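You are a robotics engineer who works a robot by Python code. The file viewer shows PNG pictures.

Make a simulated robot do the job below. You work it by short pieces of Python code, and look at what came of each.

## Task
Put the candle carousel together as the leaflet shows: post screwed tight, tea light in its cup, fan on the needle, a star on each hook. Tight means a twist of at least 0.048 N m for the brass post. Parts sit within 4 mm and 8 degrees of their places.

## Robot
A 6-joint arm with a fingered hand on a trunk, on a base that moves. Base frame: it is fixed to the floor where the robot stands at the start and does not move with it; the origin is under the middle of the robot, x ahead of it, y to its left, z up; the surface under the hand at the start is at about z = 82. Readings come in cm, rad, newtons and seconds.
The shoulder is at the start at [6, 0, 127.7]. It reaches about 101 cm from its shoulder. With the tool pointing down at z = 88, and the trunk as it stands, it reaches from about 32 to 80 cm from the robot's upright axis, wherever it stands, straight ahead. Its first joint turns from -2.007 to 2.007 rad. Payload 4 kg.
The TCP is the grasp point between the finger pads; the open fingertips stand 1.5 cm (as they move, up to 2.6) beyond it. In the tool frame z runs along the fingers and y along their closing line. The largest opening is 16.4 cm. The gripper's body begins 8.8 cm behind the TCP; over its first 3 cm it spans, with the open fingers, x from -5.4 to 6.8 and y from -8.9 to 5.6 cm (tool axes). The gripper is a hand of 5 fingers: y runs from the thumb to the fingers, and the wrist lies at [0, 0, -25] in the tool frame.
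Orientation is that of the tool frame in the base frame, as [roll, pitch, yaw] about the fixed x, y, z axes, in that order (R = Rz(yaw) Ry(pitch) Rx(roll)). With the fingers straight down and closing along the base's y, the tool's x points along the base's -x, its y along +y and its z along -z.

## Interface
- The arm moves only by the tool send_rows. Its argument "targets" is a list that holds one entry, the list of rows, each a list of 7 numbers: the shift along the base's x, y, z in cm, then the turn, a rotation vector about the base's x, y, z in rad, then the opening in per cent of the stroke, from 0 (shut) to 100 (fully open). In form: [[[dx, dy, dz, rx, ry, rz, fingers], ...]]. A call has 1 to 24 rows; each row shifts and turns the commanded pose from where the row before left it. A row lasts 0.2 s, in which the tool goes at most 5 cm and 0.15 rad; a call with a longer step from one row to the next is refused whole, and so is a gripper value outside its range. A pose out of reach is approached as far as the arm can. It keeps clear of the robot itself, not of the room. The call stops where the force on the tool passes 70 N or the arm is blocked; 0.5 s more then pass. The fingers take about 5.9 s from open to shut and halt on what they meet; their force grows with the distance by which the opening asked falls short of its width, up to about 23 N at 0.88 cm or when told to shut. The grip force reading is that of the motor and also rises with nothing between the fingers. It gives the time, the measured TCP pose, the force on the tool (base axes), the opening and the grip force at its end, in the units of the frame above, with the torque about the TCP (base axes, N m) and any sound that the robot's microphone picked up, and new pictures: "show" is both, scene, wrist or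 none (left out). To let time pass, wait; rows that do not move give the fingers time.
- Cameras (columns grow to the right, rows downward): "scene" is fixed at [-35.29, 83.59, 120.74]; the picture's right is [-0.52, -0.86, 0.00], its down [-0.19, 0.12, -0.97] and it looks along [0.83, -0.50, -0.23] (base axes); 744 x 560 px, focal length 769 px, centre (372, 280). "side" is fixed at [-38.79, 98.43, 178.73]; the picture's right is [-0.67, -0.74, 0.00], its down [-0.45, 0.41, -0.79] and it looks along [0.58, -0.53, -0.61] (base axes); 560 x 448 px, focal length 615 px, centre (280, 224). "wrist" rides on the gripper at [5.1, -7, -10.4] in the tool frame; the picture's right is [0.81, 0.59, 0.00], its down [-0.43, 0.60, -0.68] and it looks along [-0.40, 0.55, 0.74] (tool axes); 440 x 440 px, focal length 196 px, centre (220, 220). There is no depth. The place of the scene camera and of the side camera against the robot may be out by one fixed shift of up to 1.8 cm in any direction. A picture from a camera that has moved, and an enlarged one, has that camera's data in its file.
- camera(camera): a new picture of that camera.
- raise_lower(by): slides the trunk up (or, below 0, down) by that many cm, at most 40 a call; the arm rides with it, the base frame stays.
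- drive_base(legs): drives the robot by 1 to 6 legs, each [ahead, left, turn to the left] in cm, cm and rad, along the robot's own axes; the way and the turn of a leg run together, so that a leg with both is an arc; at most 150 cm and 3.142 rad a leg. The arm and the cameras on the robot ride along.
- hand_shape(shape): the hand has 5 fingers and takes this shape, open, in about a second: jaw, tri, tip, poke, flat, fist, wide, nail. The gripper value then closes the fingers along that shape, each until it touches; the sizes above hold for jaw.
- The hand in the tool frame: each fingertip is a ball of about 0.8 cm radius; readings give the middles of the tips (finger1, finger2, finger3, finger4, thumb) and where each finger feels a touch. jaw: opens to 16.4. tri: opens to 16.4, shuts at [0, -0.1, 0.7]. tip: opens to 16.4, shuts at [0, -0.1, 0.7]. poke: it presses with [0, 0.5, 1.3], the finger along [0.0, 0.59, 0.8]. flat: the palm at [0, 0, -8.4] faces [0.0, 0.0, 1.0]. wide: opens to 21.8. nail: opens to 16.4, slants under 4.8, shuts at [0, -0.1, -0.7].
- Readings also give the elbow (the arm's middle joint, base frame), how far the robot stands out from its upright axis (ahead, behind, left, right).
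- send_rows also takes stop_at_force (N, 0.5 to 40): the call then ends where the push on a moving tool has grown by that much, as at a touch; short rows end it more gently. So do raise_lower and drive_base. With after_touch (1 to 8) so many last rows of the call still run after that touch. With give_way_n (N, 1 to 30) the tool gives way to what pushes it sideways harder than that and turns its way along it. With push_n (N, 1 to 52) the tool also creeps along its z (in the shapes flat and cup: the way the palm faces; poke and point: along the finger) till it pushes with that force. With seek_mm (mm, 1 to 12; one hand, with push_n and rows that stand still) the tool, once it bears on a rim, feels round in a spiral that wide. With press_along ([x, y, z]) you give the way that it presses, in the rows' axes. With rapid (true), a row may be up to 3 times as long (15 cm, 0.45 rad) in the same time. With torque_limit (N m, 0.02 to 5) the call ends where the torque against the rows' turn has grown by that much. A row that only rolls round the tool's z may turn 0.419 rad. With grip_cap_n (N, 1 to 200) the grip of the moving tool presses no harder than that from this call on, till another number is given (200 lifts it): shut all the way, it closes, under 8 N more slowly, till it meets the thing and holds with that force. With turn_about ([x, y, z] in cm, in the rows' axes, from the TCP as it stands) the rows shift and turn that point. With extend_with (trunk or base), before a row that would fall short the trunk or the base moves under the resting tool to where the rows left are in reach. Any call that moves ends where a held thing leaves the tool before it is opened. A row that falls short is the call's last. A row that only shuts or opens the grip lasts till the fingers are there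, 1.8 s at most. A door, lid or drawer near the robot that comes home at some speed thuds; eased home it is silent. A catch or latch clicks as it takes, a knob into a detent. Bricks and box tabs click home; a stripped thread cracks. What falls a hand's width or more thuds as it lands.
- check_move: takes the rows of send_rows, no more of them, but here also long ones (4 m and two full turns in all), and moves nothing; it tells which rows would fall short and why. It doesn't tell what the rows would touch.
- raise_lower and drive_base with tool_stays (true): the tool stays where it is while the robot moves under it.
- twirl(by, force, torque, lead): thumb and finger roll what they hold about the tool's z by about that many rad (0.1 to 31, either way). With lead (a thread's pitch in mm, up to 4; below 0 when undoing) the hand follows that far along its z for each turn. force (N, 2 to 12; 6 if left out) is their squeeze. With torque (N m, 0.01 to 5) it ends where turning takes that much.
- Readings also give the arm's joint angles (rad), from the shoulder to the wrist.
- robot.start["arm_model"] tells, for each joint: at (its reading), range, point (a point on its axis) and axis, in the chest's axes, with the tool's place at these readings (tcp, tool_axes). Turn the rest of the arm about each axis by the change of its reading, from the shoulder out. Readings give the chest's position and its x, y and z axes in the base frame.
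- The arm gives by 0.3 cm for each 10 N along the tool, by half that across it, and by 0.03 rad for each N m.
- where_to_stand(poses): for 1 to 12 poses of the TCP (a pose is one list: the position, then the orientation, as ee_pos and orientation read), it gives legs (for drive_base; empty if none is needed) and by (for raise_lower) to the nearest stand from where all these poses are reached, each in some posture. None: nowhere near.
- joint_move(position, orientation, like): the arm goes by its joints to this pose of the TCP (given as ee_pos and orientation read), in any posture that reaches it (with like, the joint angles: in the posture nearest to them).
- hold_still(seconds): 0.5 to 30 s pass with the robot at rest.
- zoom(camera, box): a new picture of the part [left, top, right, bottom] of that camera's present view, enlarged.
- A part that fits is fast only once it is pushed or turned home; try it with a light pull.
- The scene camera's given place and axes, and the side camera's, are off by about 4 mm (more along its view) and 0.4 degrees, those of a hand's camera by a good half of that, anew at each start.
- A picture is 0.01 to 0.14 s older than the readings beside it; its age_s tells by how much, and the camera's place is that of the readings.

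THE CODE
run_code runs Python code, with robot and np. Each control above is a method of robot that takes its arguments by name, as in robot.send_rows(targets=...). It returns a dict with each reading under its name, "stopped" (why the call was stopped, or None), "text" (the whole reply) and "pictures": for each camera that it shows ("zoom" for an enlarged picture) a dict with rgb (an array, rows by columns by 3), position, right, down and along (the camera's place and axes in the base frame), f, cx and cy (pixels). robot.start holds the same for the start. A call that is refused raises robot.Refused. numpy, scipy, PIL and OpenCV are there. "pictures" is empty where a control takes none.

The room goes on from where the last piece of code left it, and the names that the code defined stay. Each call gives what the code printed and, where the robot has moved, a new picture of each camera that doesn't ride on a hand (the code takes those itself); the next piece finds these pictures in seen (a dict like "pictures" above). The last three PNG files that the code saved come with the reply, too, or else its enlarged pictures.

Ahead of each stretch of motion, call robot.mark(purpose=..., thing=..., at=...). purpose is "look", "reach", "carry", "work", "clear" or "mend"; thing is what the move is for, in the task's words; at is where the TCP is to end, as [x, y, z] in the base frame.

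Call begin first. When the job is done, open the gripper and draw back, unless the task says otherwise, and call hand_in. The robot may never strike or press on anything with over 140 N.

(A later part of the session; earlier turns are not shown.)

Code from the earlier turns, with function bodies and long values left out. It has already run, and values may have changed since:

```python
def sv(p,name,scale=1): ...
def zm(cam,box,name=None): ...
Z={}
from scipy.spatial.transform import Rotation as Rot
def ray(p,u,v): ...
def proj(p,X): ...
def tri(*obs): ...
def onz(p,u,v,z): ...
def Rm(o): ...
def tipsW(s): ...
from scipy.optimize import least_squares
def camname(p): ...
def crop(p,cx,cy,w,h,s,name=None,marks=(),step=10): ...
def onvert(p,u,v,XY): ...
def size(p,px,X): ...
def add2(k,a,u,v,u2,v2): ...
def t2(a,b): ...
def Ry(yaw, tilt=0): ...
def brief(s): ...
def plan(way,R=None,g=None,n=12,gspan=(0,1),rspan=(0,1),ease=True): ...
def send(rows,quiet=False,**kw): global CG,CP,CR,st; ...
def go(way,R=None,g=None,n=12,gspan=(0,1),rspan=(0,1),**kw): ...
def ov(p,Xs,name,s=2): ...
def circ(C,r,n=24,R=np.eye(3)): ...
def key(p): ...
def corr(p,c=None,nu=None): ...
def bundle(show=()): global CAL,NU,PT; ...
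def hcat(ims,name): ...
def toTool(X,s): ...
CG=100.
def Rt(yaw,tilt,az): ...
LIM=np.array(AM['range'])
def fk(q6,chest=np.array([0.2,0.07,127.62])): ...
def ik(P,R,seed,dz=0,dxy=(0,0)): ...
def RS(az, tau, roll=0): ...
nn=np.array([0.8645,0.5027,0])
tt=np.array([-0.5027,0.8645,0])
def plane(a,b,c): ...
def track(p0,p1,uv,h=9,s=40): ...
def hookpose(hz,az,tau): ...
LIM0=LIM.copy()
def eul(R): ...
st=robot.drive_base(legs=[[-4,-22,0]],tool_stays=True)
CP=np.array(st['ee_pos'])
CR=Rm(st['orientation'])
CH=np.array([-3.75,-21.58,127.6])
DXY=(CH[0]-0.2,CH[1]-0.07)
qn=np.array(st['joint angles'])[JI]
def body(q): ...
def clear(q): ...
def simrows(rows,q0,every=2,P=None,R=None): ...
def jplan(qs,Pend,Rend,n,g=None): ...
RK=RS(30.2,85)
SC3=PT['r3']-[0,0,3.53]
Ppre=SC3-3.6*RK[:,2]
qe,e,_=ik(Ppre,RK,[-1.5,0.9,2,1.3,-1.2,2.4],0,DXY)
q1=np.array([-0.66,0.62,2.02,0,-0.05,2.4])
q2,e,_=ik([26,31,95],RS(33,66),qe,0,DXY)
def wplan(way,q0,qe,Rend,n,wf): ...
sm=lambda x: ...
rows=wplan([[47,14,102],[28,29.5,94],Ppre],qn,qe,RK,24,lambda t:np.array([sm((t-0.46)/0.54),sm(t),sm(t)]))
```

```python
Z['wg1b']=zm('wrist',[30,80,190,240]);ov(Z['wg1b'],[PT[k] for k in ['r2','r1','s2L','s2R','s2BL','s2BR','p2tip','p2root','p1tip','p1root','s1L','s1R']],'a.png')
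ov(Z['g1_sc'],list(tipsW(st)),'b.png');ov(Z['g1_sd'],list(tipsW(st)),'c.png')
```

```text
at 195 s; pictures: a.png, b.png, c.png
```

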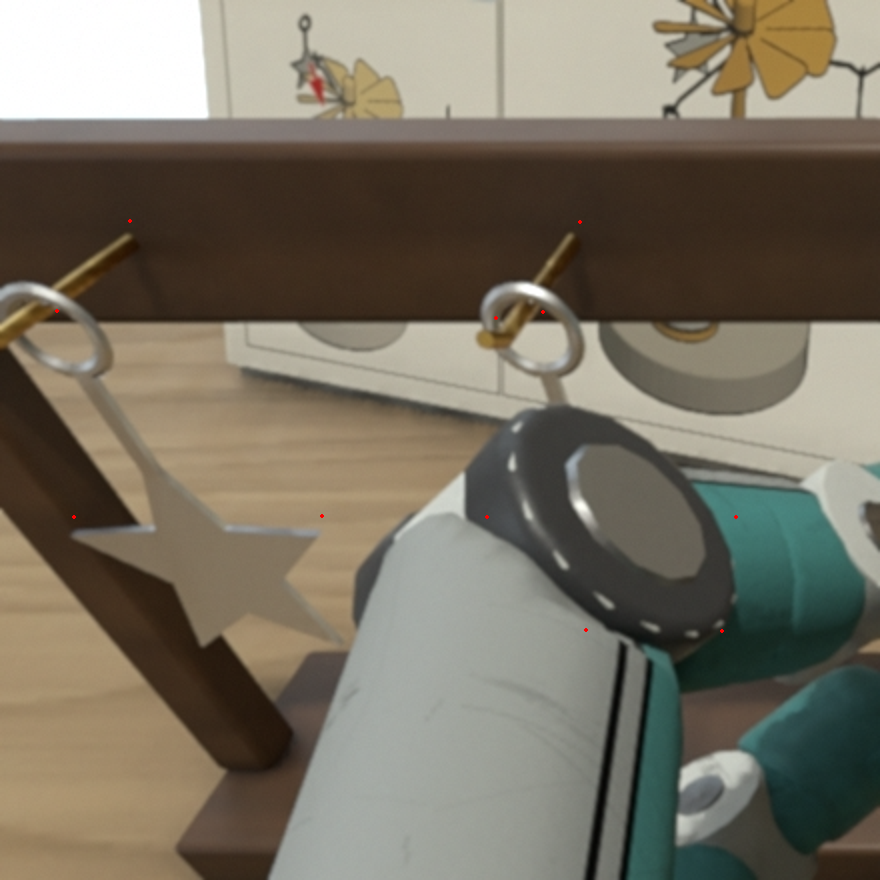

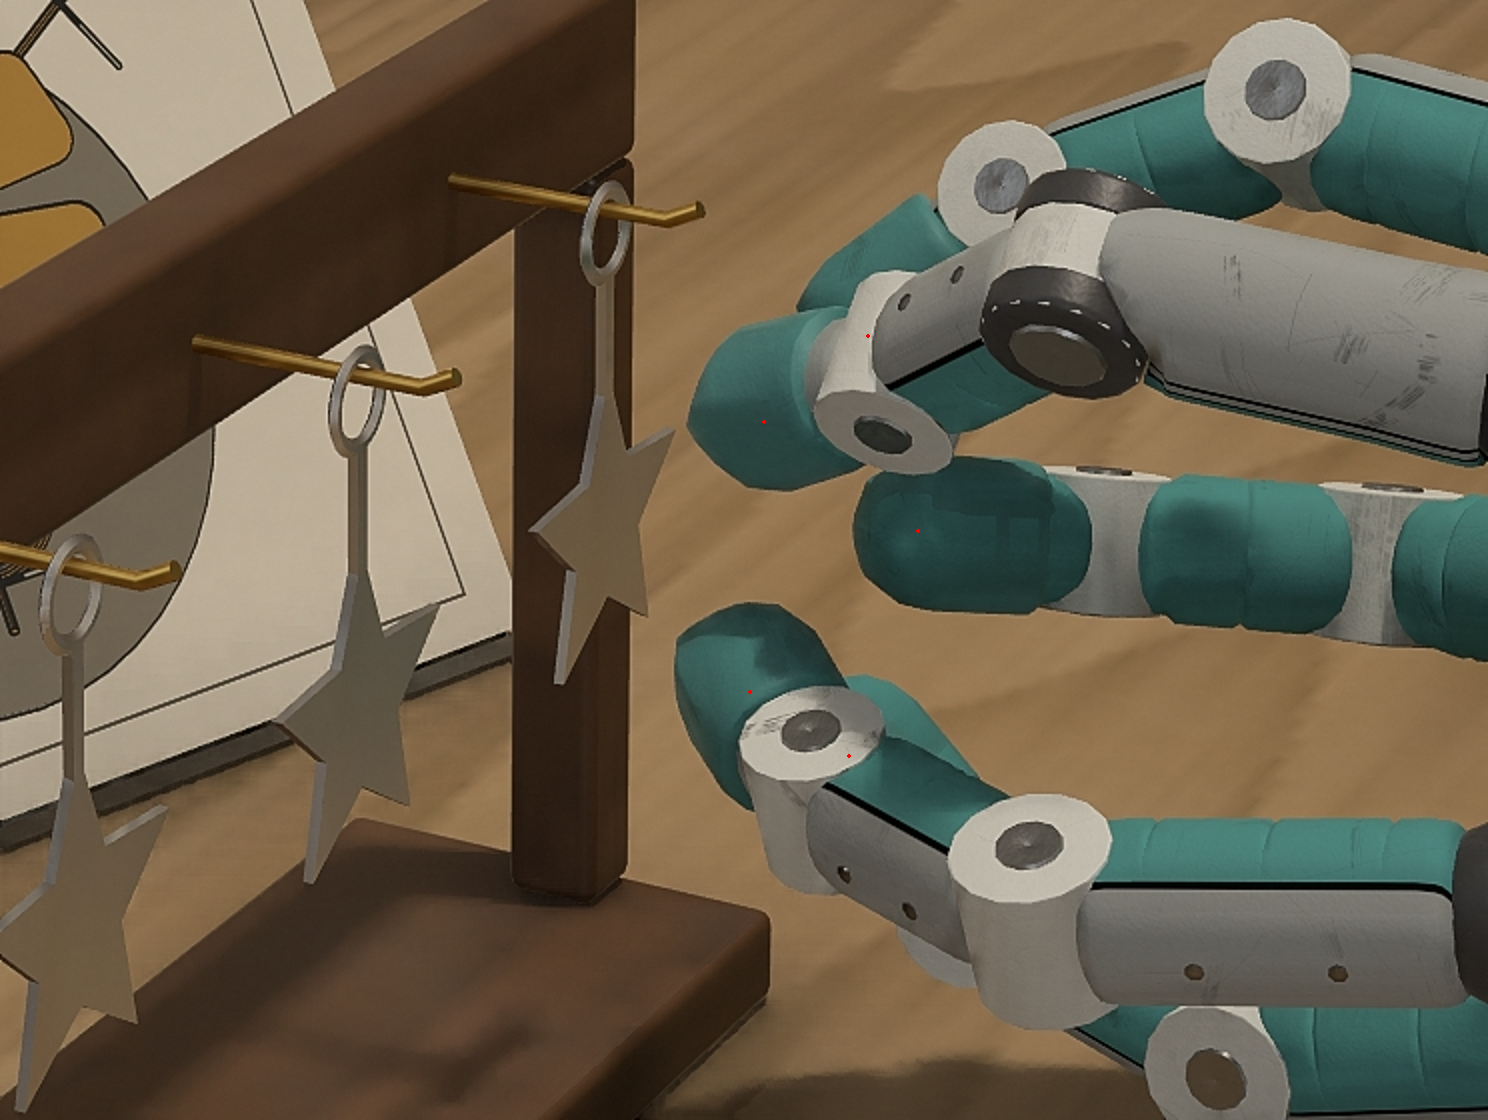

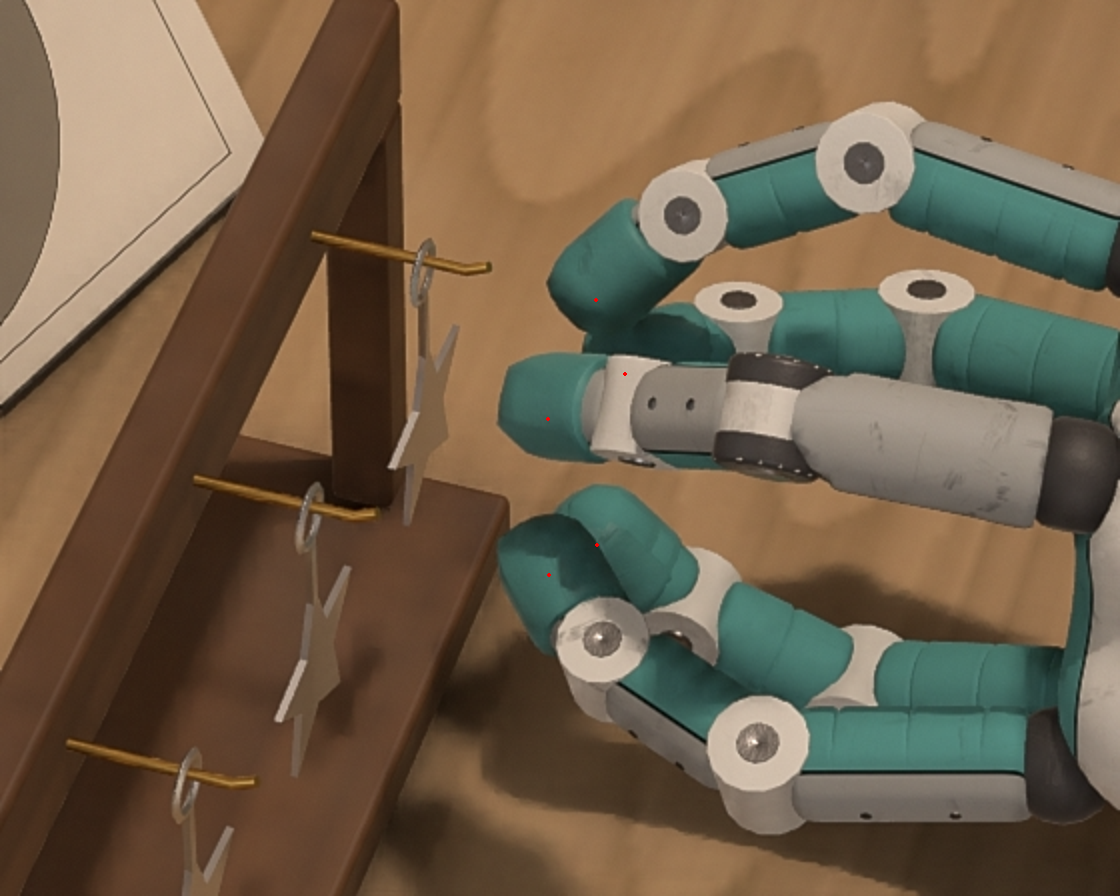

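```python
def loc(obs,sp=0.4,sr=0.004):
    def f(x):
        r=[x[:3]/sp,x[3:]/sr]
        for p,X,u,v in obs: r.append((proj(corr(p,None,{key(p):x}),X)-[u,v])/1.0)
        return np.concatenate(r)
    o=least_squares(f,np.zeros(6));print('loc',o.x,'sd',np.sqrt(np.diag(np.linalg.inv(o.jac.T@o.jac)))[:3],'res',o.fun[6:].round(1));return o.x
def truepose(s,p,x):
    Rr=Rot.from_rotvec(x[3:]).as_matrix();c=corr(p,None,{})['position']
    return c+x[:3]+Rr@(np.array(s['ee_pos'])-c),Rr@Rm(s['orientation'])
A=Z['wg1'];B=Z['wg1b']
obs=[(A,'r3',408.5,219),(A,'p3tip',405,229),(A,'p3root',411,127),(A,'s3BL',346,536),(A,'s3BR',486,537),
(B,'r2',532,328),(B,'p2tip',484,339),(B,'p2root',573,238),(B,'r1',53,329),(B,'p1root',132,240),(B,'s1L',72,536),(B,'s1R',320,534)]
x=loc([(p,PT[k],u/2,v/2) for p,k,u,v in obs])
Pt,Rtr=truepose(st,A,x);print(Pt,Pt-st['ee_pos'])
for i in '123':
    L,R_=PT[f's{i}L'],PT[f's{i}R'];print(i,(L+R_)/2,np.degrees(np.arctan2(*(L-R_)[[1,0]]))-90,PT['r'+i],np.linalg.norm(L-R_))
# star outline in its plane from the wrist picture
def onplane(p,u,v,X0,n):
    o,d=ray(p,u,v);return o+d*((X0-o)@n)/(d@n)
cA=corr(A,None,{key(A):x});cB=corr(B,None,{key(B):x})
for nm,uv in dict(ringL=(360,219),ringR=(457.5,219),inL=(374,219),inR=(443,219),notchB=(415,503),notchUR=(448,419),notchR=(469,471),top=(412,356),BL=(346,536)).items():
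    X=onplane(cA,uv[0]/2,uv[1]/2,PT['r3'],nn)-PT['r3'];print(nm,round(X@tt,2),round(X[2],2))
```

```text
loc [ 0.167 -0.237  0.148  0.006 -0.001  0.005] sd [0.049 0.028 0.042] res [ 0.4  1.   0.5 -1.   0.6  1.9 -0.2 -1.5  1.5 -1.5  0.4  1.4  0.2 -0.4
 -1.3  1.5  0.7  1.  -1.7  0.5  0.5 -2.  -1.7 -1.4]
[22.516 41.003 90.707] [ 0.156 -0.147  0.187]
1 [19.499 53.298 90.751] 30.30065554797794 [19.5   53.292 93.737] 3.5569321436199557
2 [22.458 48.133 90.761] 29.996241897050595 [22.494 48.096 93.727] 3.5711261999558372
3 [25.444 42.959 90.751] 29.79941617585382 [25.481 42.913 93.712] 3.5667284445147325
ringL 0.61 0.03
ringR -0.6 0.02
inL 0.44 0.03
inR -0.42 0.02
notchB 0.04 -4.45
notchUR -0.47 -2.91
notchR -0.79 -3.84
top 0.02 -1.89
BL 1.15 -5.12
at 195 s; pictures: none, as the robot has not moved
```

```python
SC={i:np.r_[((PT[f's{i}L']+PT[f's{i}R'])/2)[:2],PT[f'r{i}'][2]-3.55] for i in (1,2,3)}
G=SC[3]-0.52*RK[:,2];d=G-Pt;print(d,d@nn,d@tt)
go([CP+d-1.6*RK[:,2],CP+d],None,20,n=7)
Z['g2_sc']=zm('scene',[355,350,479,443],'a.png')
Z['g2_sd']=zm('side',[235,280,328,355]);sv(Z['g2_sd'],'b.png',2)
Z['wg2']=zm('wrist',[155,140,285,270]);ov(Z['wg2'],[PT[k]-x[:3] for k in ['r3','s3L','s3R','s3BL','s3BR','p3tip','p3root']],'c.png')
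```

```text
[ 2.48   1.696 -0.499] 2.9961841214291067 0.21946047607046032
{'stopped': None, 'time_s': 197.1, 'ee_pos': [24.9, 42.85, 90.02], 'orientation': [-1.678, -0.63, -0.985], 'contact_force': [0.2, -0.2, -0.3], 'wrist_torque': [0.02, 0.0, 0.02], 'opening': 3.28, 'grip_force': 0.1, 'fingertips': [[2.36, -0.79, 0.74], [1.55, 1.97, 0.74], [-1.46, 2.06, 0.68], [-2.42, -0.75, 0.66], [-0.01, -2.48, 0.7]], 'joint angles': [-1.548, 1.41, 0.0, 1.412, 1.07, -1.326, 2.232]}
  > joints allow a turn about the tool's z of: [0.698, -5.236]
cmd [24.861 42.805 89.996] err [0.039 0.045 0.024] [-0.003 -0.003 -0.004]
at 197 s; pictures: scene, side, a.png, b.png, c.png
```

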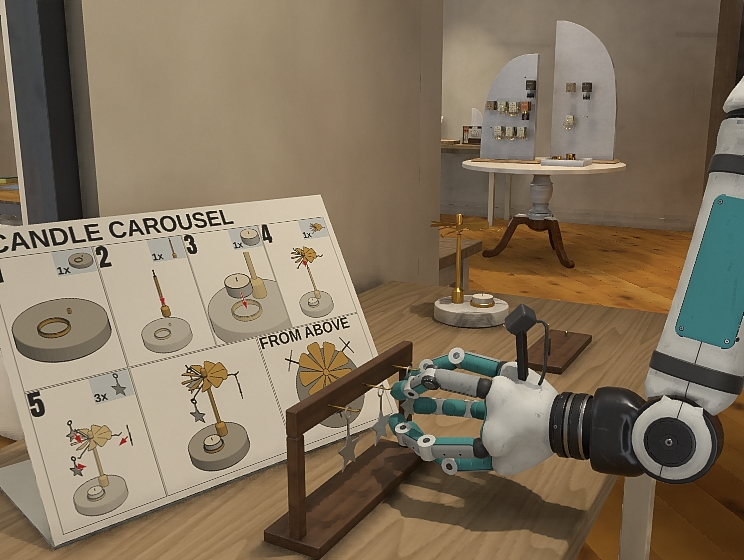

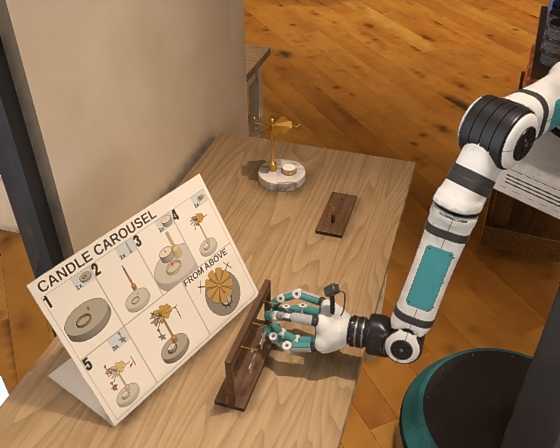

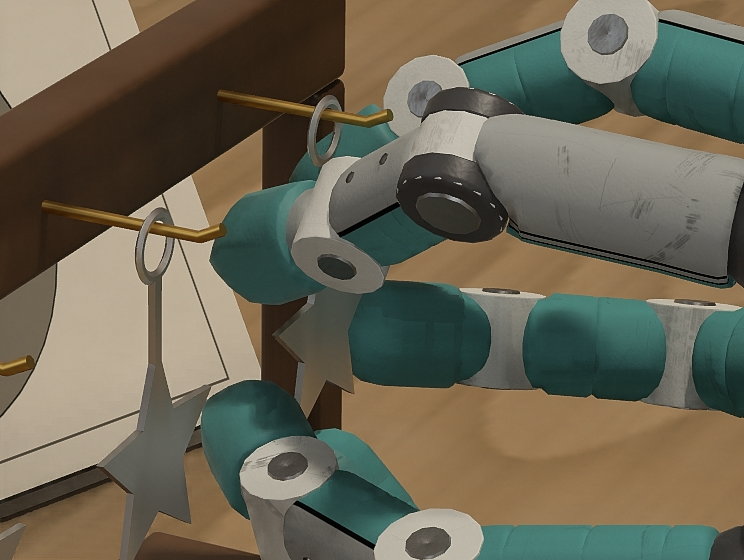

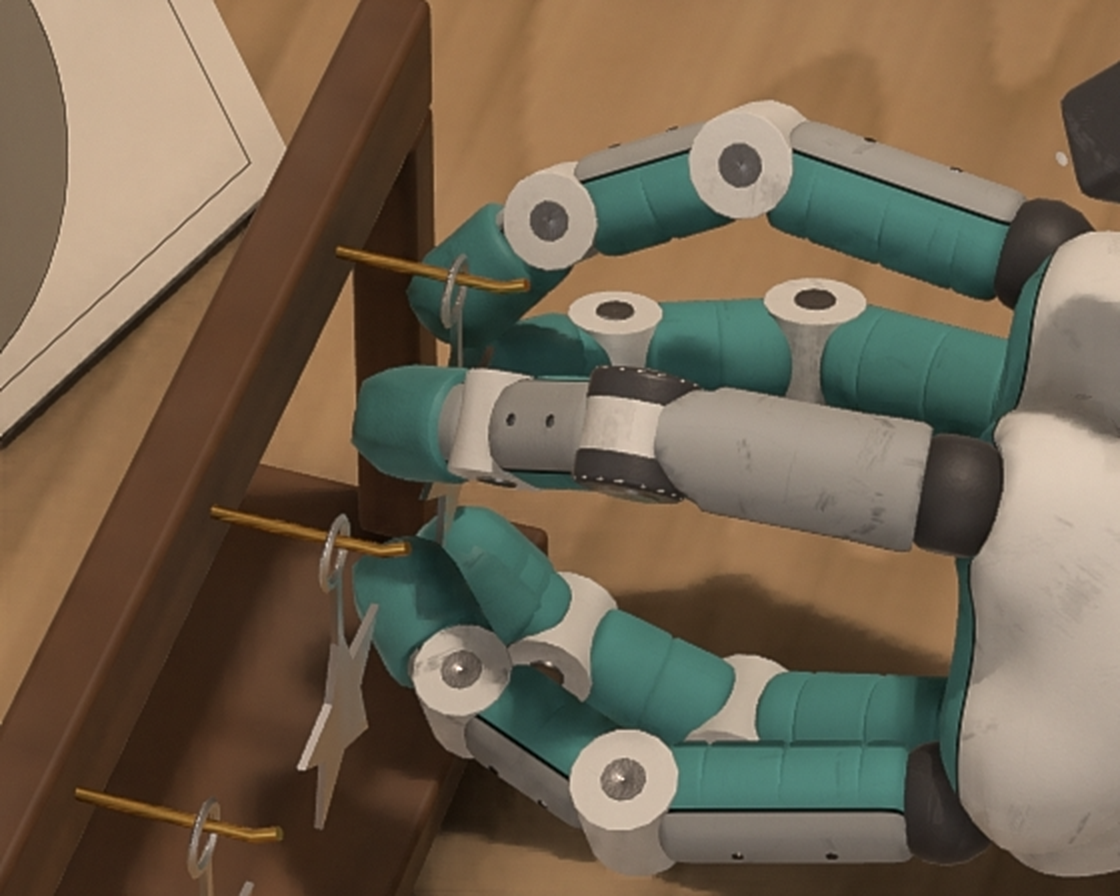

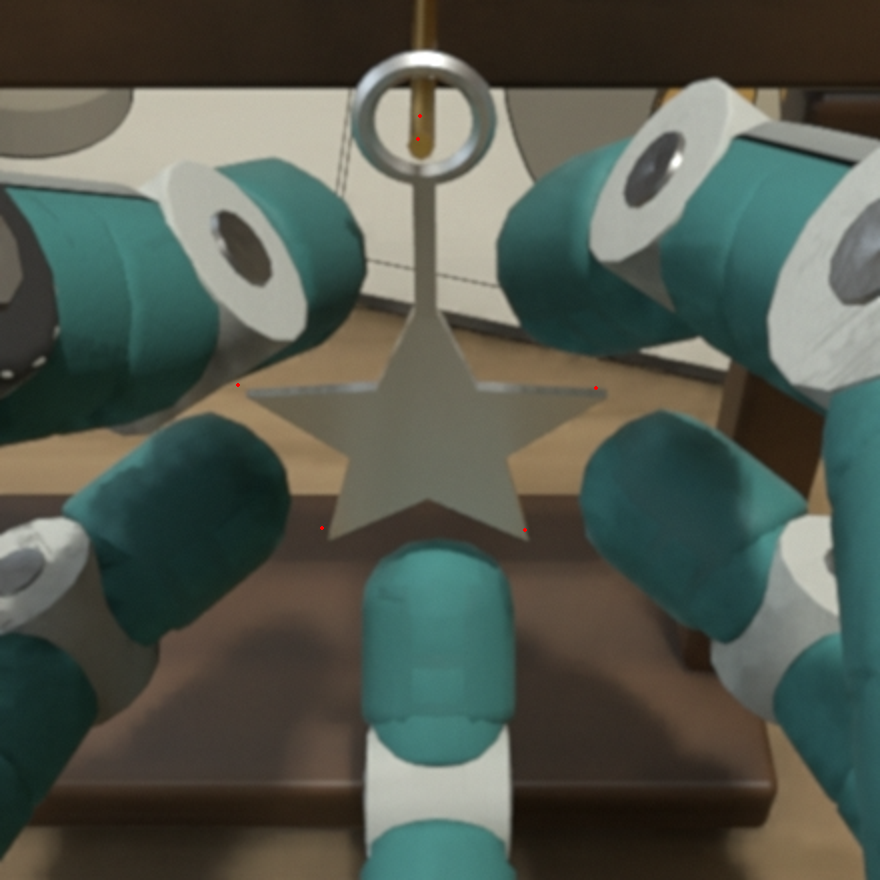

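```python
A=Z['wg2']
obs=[(A,'r3',424,117.5),(A,'p3tip',421,146),(A,'s3L',247,395),(A,'s3R',607,394),(A,'s3BL',328,540),(A,'s3BR',529,541)]
x=loc([(p,PT[k],u/2,v/2) for p,k,u,v in obs]);Pt,Rtr=truepose(st,A,x);print(Rtr.T@(SC[3]-Pt),(SC[3]-Pt)@tt,(SC[3]-0.52*RK[:,2]-Pt))
d=0.07*tt+[0,0,0.05]
send([[*d,0,0,0,17],[0,0,0,0,0,0,0],[0,0,0,0,0,0,0]],grip_cap_n=4)
Z['g3_sc']=zm('scene',[355,350,479,443],'a.png')
Z['g3_sd']=zm('side',[235,280,328,355]);sv(Z['g3_sd'],'b.png',2)
Z['wg3']=zm('wrist',[155,140,285,270]);sv(Z['wg3'],'c.png',2)
```

```text
loc [ 0.323 -0.131  0.051  0.006  0.     0.001] sd [0.06  0.048 0.034] res [ 0.6  1.6  1.2 -0.6 -2.5 -0.4 -1.   0.7 -0.5 -0.8  2.  -0.9]
[ 0.018 -0.1    0.283] 0.042722457500092424 [-0.219 -0.078  0.113]
{'stopped': None, 'time_s': 199.5, 'ee_pos': [24.89, 42.85, 90.03], 'orientation': [-1.678, -0.63, -0.985], 'contact_force': [0.3, 0.1, 0.2], 'wrist_torque': [0.01, -0.01, -0.01], 'opening': 0.09, 'grip_force': 2.5, 'fingertips': [[1.23, -0.54, 0.63], [0.35, 0.25, 0.76], [-0.67, 0.99, 0.89], [-0.88, -0.15, 1.04], [-0.01, -0.96, 0.74]], 'joint angles': [-1.548, 1.41, 0.0, 1.412, 1.072, -1.326, 2.232]}
  > mean force: [-0.44, -0.5, 0.0]
  > joints allow a turn about the tool's z of: [0.698, -5.236]
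cmd [24.826 42.866 90.046] err [ 0.064 -0.016 -0.016] [-0.003 -0.003 -0.004]
at 200 s; pictures: scene, side, a.png, b.png, c.png
```

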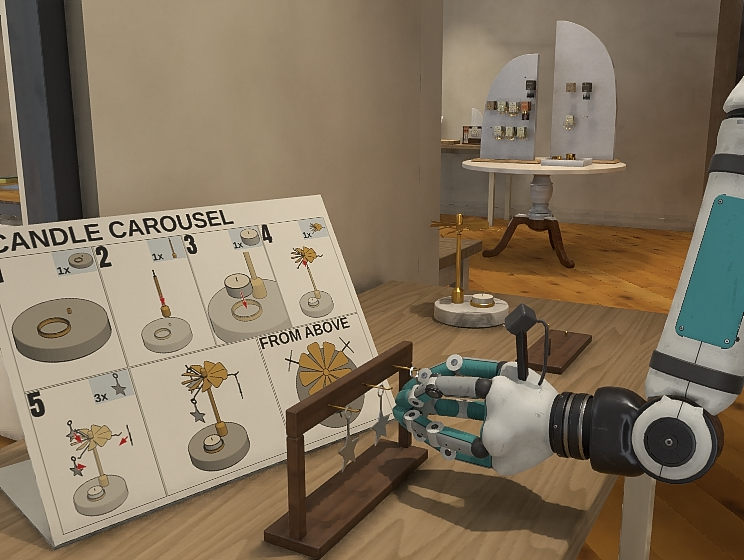

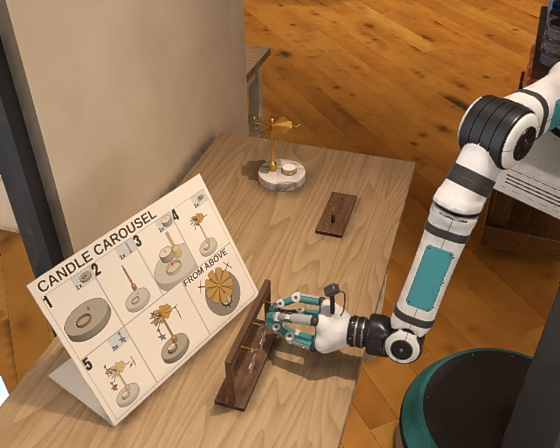

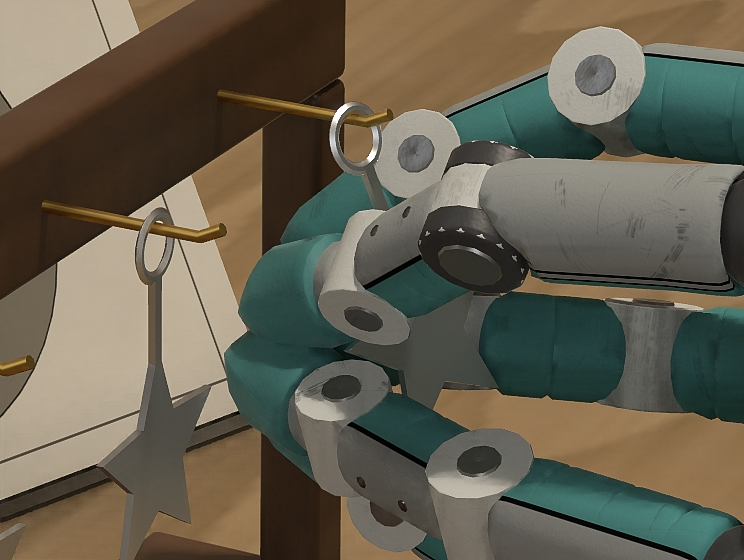

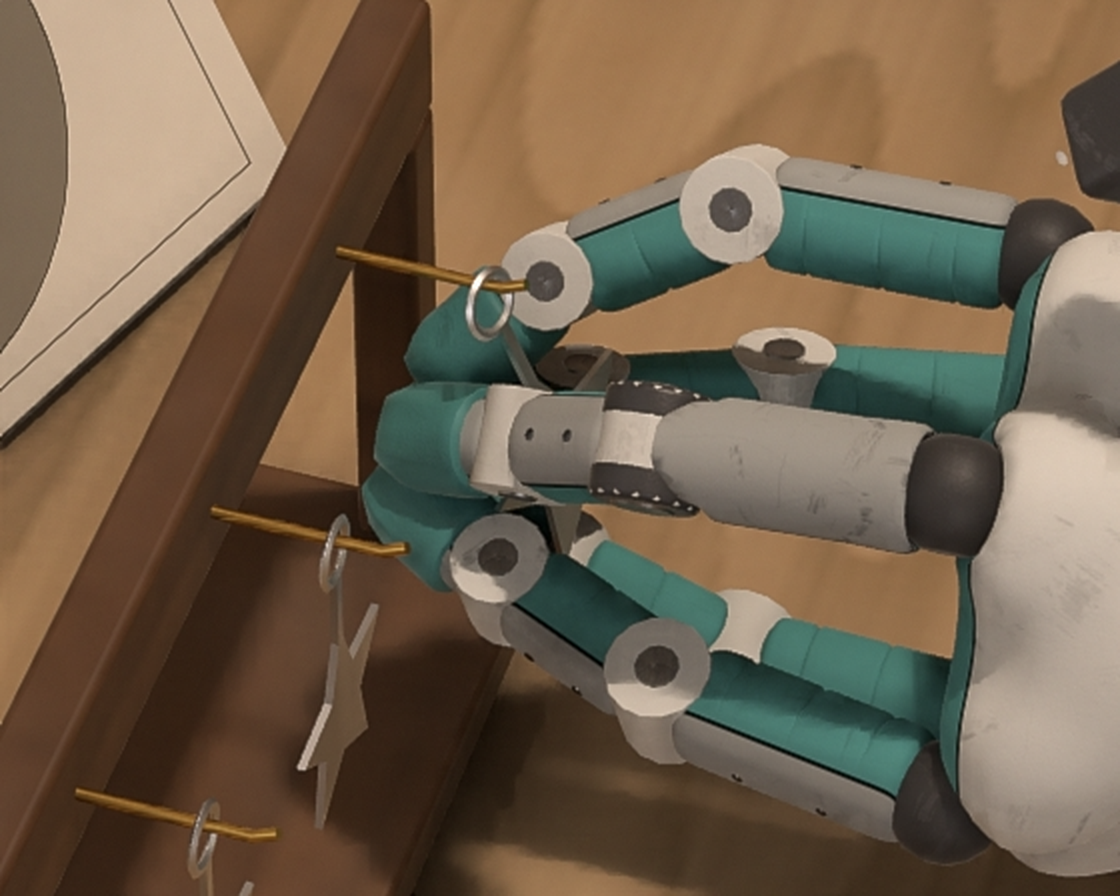

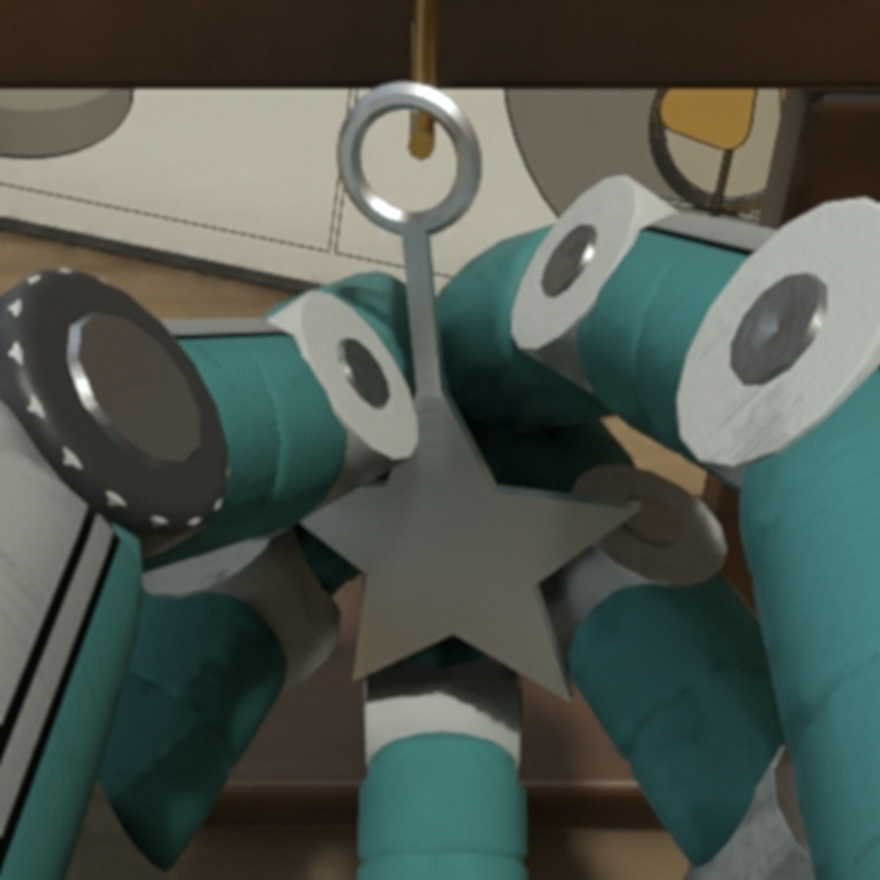

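```python
robot.mark(purpose='mend',thing='star',at=(CP-0.8*nn).tolist())
send([[0,0,0,0,0,0,g] for g in (8,10,12,14,16,18,20)])
Z['g4_sc']=zm('scene',[355,350,479,443],'a.png')
Z['g4_sd']=zm('side',[235,280,328,355]);sv(Z['g4_sd'],'b.png',2)
Z['wg4']=zm('wrist',[155,140,285,270]);sv(Z['wg4'],'c.png',2)
```

```text
{'stopped': None, 'time_s': 201.9, 'ee_pos': [24.89, 42.85, 90.03], 'orientation': [-1.678, -0.63, -0.985], 'contact_force': [-0.6, 0.0, 0.0], 'wrist_torque': [-0.01, 0.0, -0.03], 'opening': 3.31, 'grip_force': 0.0, 'fingertips': [[2.23, -0.78, 0.58], [1.41, 1.96, 0.6], [-1.43, 2.01, 0.55], [-2.23, -0.65, 0.62], [-0.04, -2.38, 0.72]], 'joint angles': [-1.548, 1.41, 0.0, 1.412, 1.07, -1.326, 2.232]}
  > mean force: [0.27, -0.05, -0.04]
  > joints allow a turn about the tool's z of: [0.698, -5.236]
cmd [24.826 42.866 90.046] err [ 0.064 -0.016 -0.016] [-0.003 -0.003 -0.004]
at 202 s; pictures: scene, side, a.png, b.png, c.png
```

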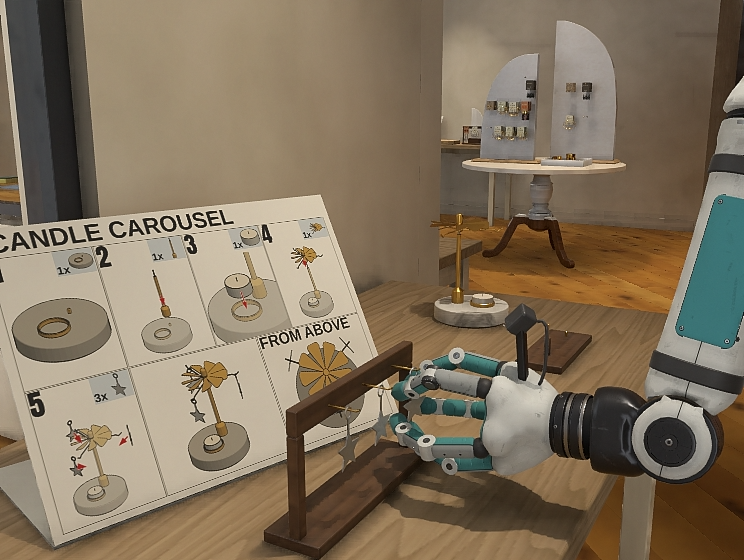

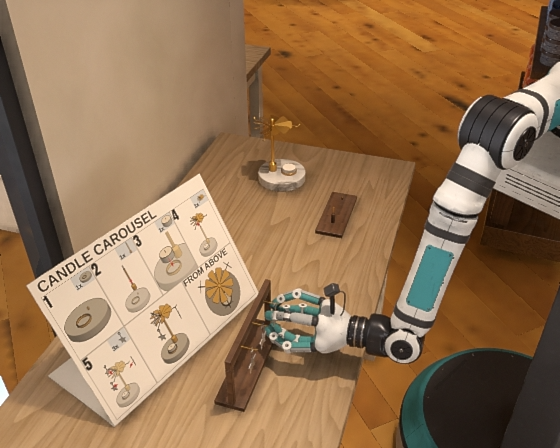

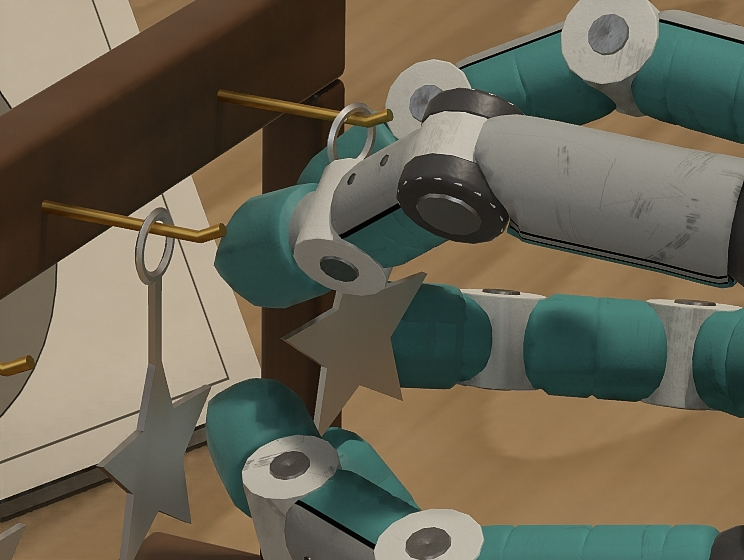

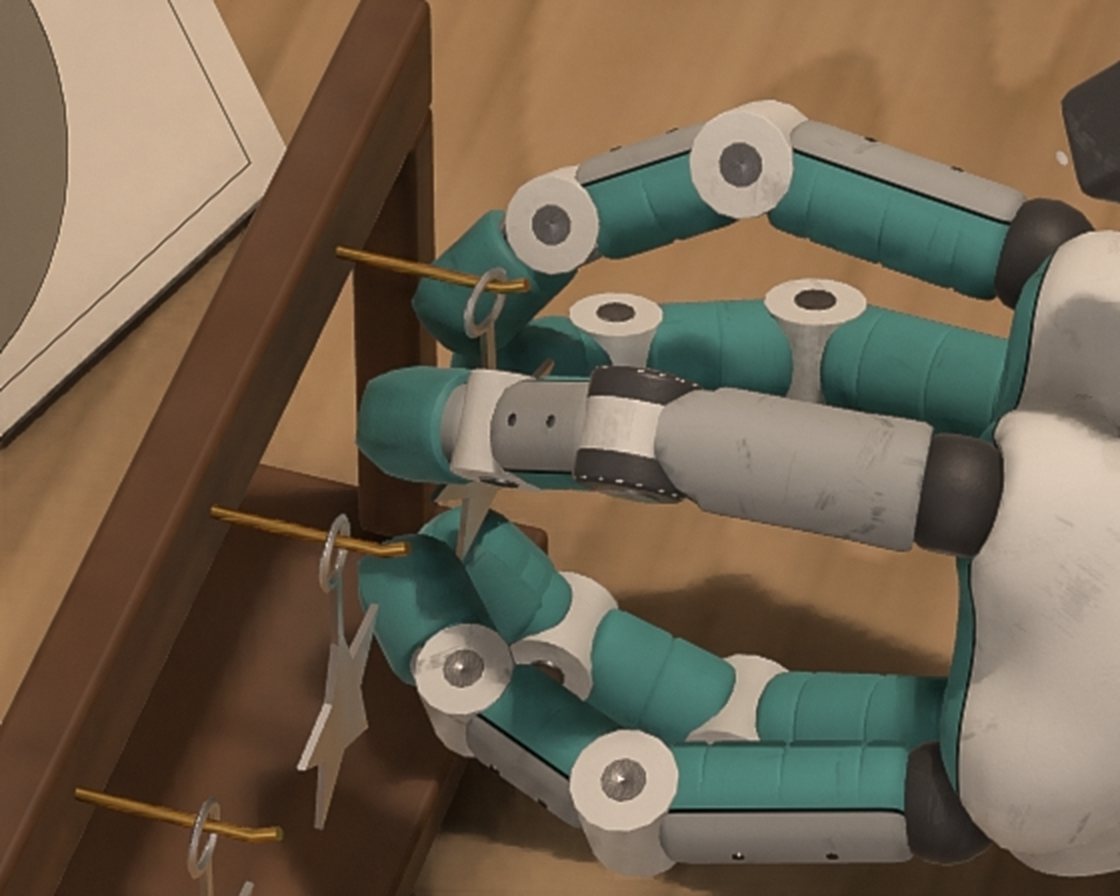

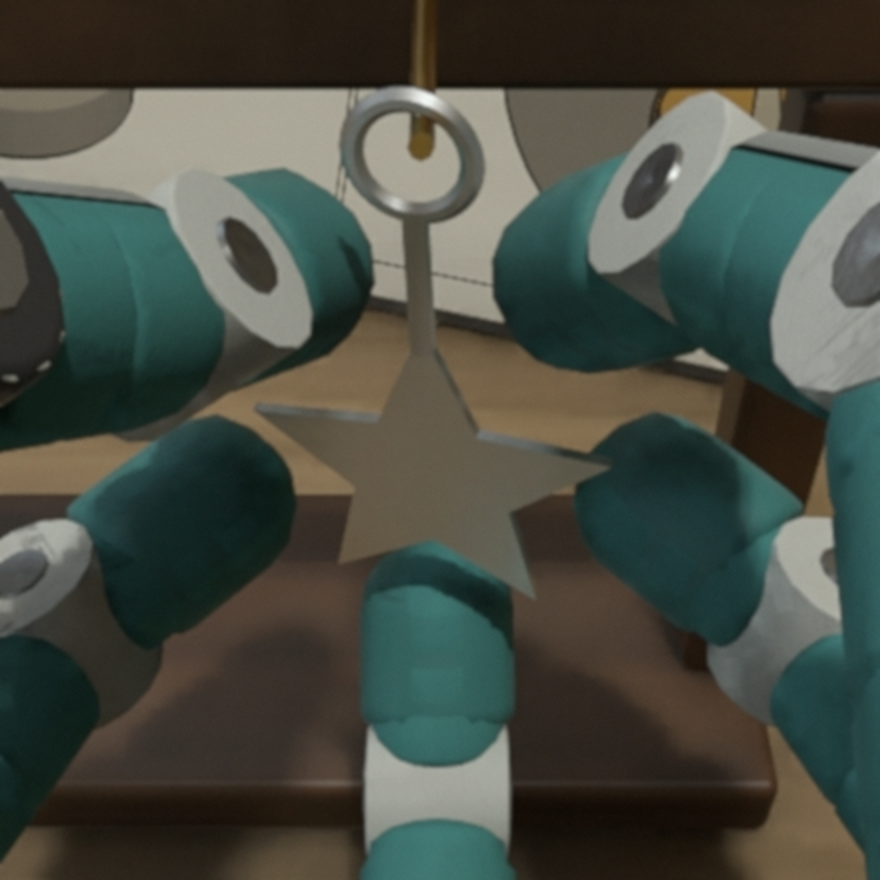

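```python
import time
time.sleep(2.5)
Z['g5_sc']=zm('scene',[355,350,479,443]);crop(Z['g5_sc'],360,270,220,360,3,'a.png',step=20)
Z['g5_sd']=zm('side',[235,280,328,355]);crop(Z['g5_sd'],245,205,120,170,6,'b.png')
Z['wg5']=zm('wrist',[155,140,285,270]);sv(Z['wg5'],'c.png',2)
```

```text
at 202 s; pictures: a.png, b.png, c.png
```

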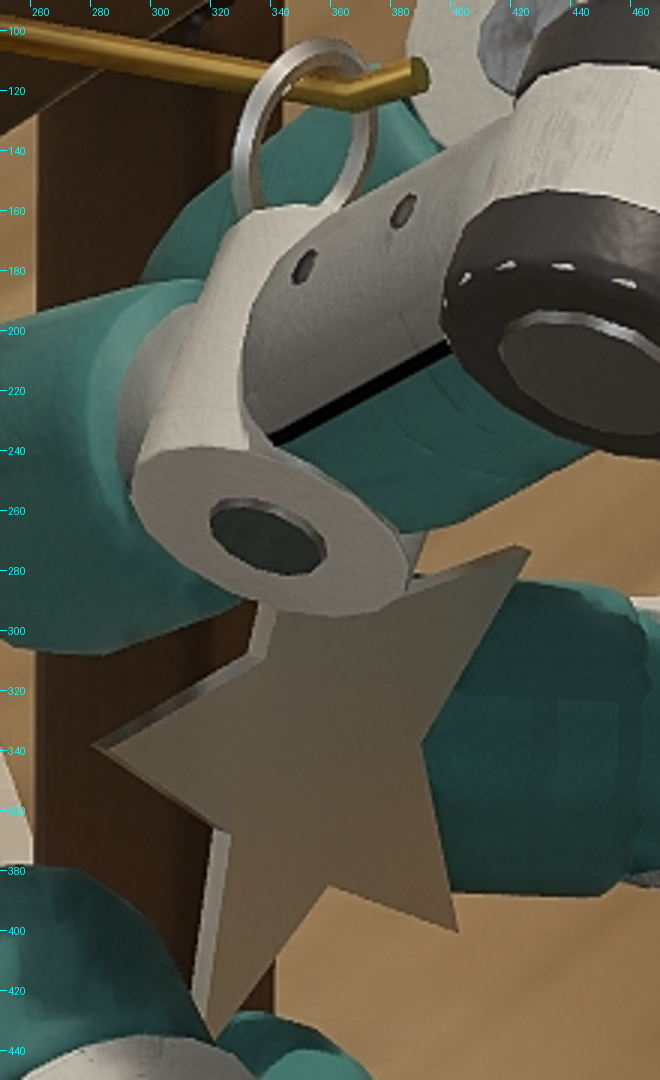

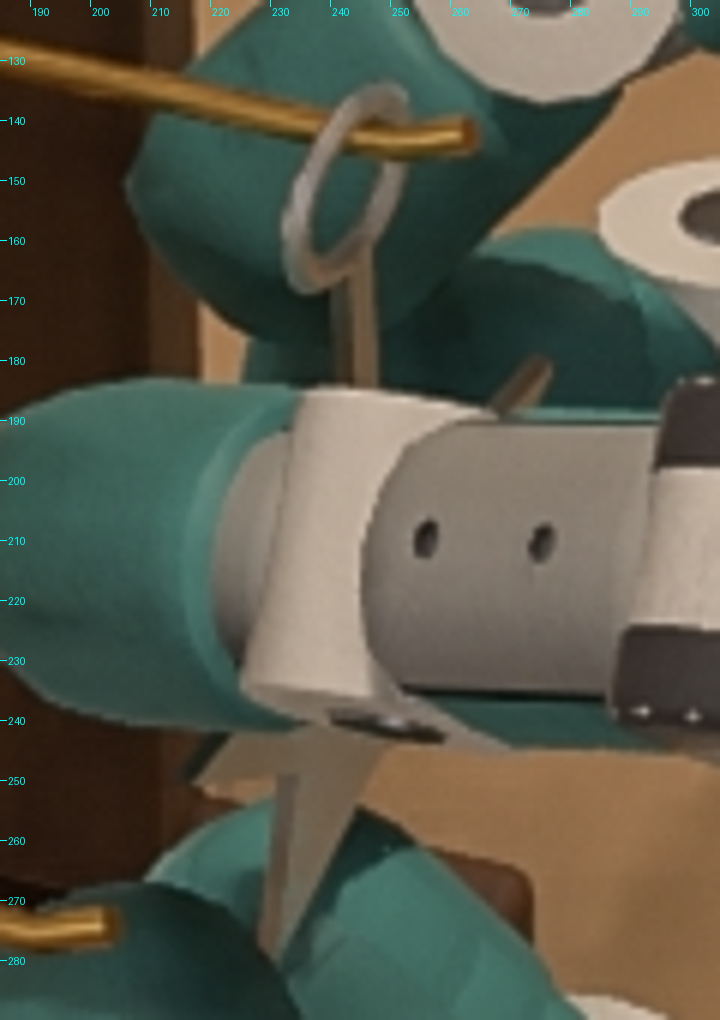

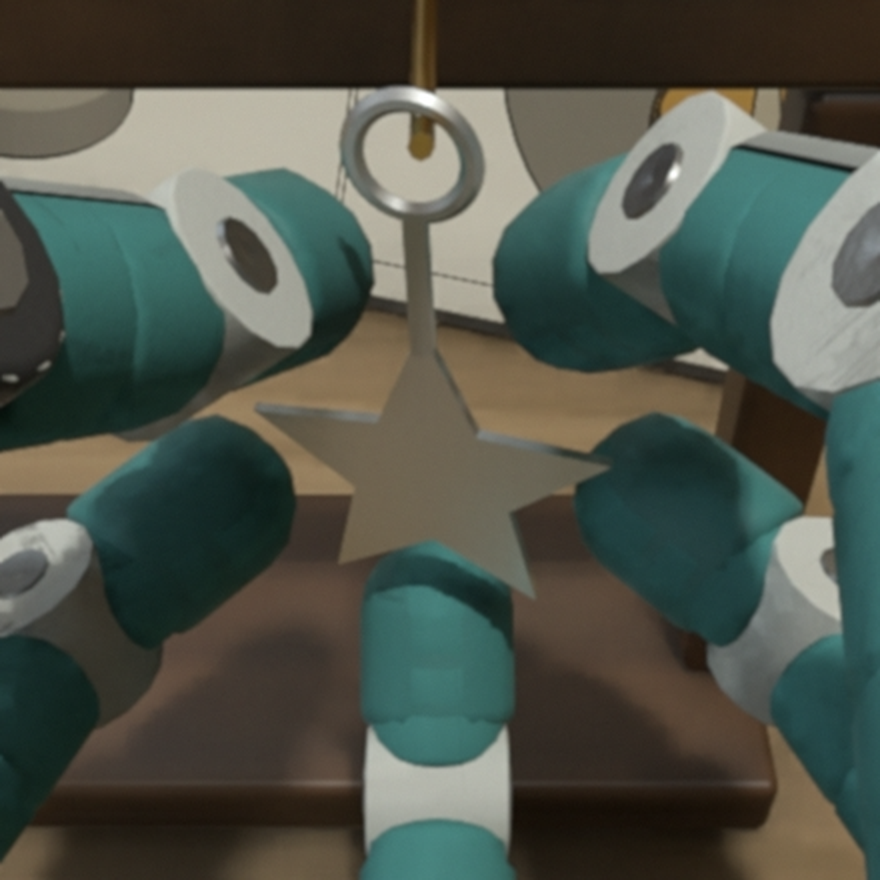

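```python
# star frame: x = normal (away from hand), y = left, z = up
SM={'ring':[0,0,3.55]}
for k,a,r in [('L',72,1.9),('R',-72,1.9),('BL',144,1.9),('BR',-144,1.9),('UL',36,.855),('UR',-36,.855),('NL',108,.855),('NR',-108,.855),('NB',180,.855)]:
    SM[k]=[-0.06,r*np.sin(np.radians(a)),r*np.cos(np.radians(a))]
def fitstar(obs,fixed,P0,R0_,sp=0.3,sr=0.004):
    def f(x):
        r=[x[6:9]/sp,x[9:]/sr];R=Rot.from_rotvec(x[3:6]).as_matrix()@R0_
        for p,k,u,v in obs: r.append(proj(corr(p,None,{key(p):x[6:]}),x[:3]+R@SM[k])-[u,v])
        for p,X,u,v in fixed: r.append(proj(corr(p,None,{key(p):x[6:]}),X)-[u,v])
        return np.concatenate(r)
    o=least_squares(f,np.r_[P0,np.zeros(9)]);print('res',o.fun[6:].round(1),'hand off',o.x[6:])
    return o.x[:3],Rot.from_rotvec(o.x[3:6]).as_matrix()@R0_,o.x[6:]
HF=np.array([[0,0,1],[-0.809,-0.588,0],[0.588,-0.809,0]]).T # columns: ahead, left, up in tool axes
print(RK@HF)
def inhand(P,R,Pt,Rt_): return (Rt_@HF).T@(P-Pt),Rot.from_matrix((Rt_@HF).T@R).as_euler('ZYX',degrees=True)
S,D,W=Z['g5_sc'],Z['g5_sd'],Z['wg5']
obs=[(S,'L',286,339.3),(S,'R',426.7,272.7),(S,'BL',321.3,437),(S,'BR',402.7,400.7),(S,'NB',359.7,385.3),(S,'NR',390.3,337),(S,'NL',327,368.3),(S,'ring',351.5,139),
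(D,'ring',242.7,151.3),(D,'L',217.5,250.8),(D,'R',277,180),(D,'BL',231.3,282)]+[(W,k,u/2,v/2) for k,u,v in [('ring',413,154),('L',255,411),('R',613,466),('BL',339,564),('BR',535,600),('NL',354,486),('NR',509,514),('UL',381,422),('UR',477,440)]]
Ps,Rs,x=fitstar(obs,[(W,PT['p3tip'],210.5,73)],SC[3],Rot.from_euler('z',10,degrees=True).as_matrix())
Pt,Rtr=truepose(st,W,x);print(Ps,Rot.from_matrix(Rs).as_euler('ZYX',degrees=True),Pt,inhand(Ps,Rs,Pt,Rtr))
print('first try',inhand(SC[3],Rot.from_euler('z',30,degrees=True).as_matrix(),Pt,Rtr))
tp=Pt+np.array(st['fingertips'])@Rtr.T
def sil(p,C,r): 
    q=corr(p);return [C+r*(np.cos(a)*q['right']+np.sin(a)*q['down']) for a in np.linspace(0,6.28,20)]+[C]
ov(D,sum([sil(D,c,0.8) for c in tp],[]),'a.png');ov(S,sum([sil(S,c,0.8) for c in tp],[]),'b.png')
for az in (10,15,20):
  for tau in (85,80):
    R=RS(az,tau);LIM[5]=[-2,2];q,e,_=ik(Ps-0.7*R[:,2],R,qe,0,DXY);LIM[:]=LIM0;print(az,tau,q,e,clear(q))
```

```text
[[ 0.861 -0.503  0.075]
 [ 0.501  0.864  0.044]
 [-0.087  0.     0.996]]
res [ 0.8 -0.5  0.6 -0.8 -3.7  6.7  1.1 -0.4  0.5 -0.9  0.4 -0.3  0.6 -0.9
 -0.1 -0.7 -0.2 -1.2 -0.1 -0.7  0.1 -1.1  0.3 -1.5  0.4  1.9 -1.5 -0.9
  0.3 -0.1 -0.6  0.7  1.2  0.6  0.3  0.3  0.4 -0.8 -2.  -0.6  0.5 -1.8
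  0.7  0.4] hand off [ 0.226 -0.197  0.133  0.003 -0.001  0.002]
[24.998 42.586 90.159] [15.196  0.446 -2.095] [25.118 42.697 90.188] (array([-0.157, -0.036, -0.042]), array([-14.892,  -4.175,  -0.75 ]))
first try (array([0.414, 0.064, 0.009]), array([-0.049, -4.811,  0.118]))
10 85 [-1.61   1.542  1.05   1.502 -1.425  1.962] 5.444953063341927e-14 {'leaf': 12.7, 'rack': 1.2, 'fan': 51.8, 'stand': 38.0, 'table': 2.3}
10 80 [-1.606  1.478  1.116  1.544 -1.348  1.956] 4.8116570657806553e-14 {'leaf': 12.7, 'rack': 1.2, 'fan': 51.8, 'stand': 38.0, 'table': 2.8}
15 85 [-1.604  1.496  1.164  1.408 -1.387  2.037] 1.5211597957690652e-10 {'leaf': 12.7, 'rack': 1.2, 'fan': 51.5, 'stand': 37.6, 'table': 2.3}
15 80 [-1.599  1.435  1.224  1.445 -1.307  2.026] 1.8352711586025454e-11 {'leaf': 12.7, 'rack': 1.2, 'fan': 51.5, 'stand': 37.6, 'table': 2.8}
20 85 [-1.593  1.459  1.264  1.305 -1.358  2.109] 4.0032762451033844e-14 {'leaf': 12.7, 'rack': 1.2, 'fan': 51.2, 'stand': 37.2, 'table': 2.3}
20 80 [-1.588  1.399  1.319  1.338 -1.275  2.095] 5.5106528242486614e-14 {'leaf': 12.7, 'rack': 1.2, 'fan': 51.1, 'stand': 37.2, 'table': 2.8}
at 202 s; pictures: a.png, b.png
```

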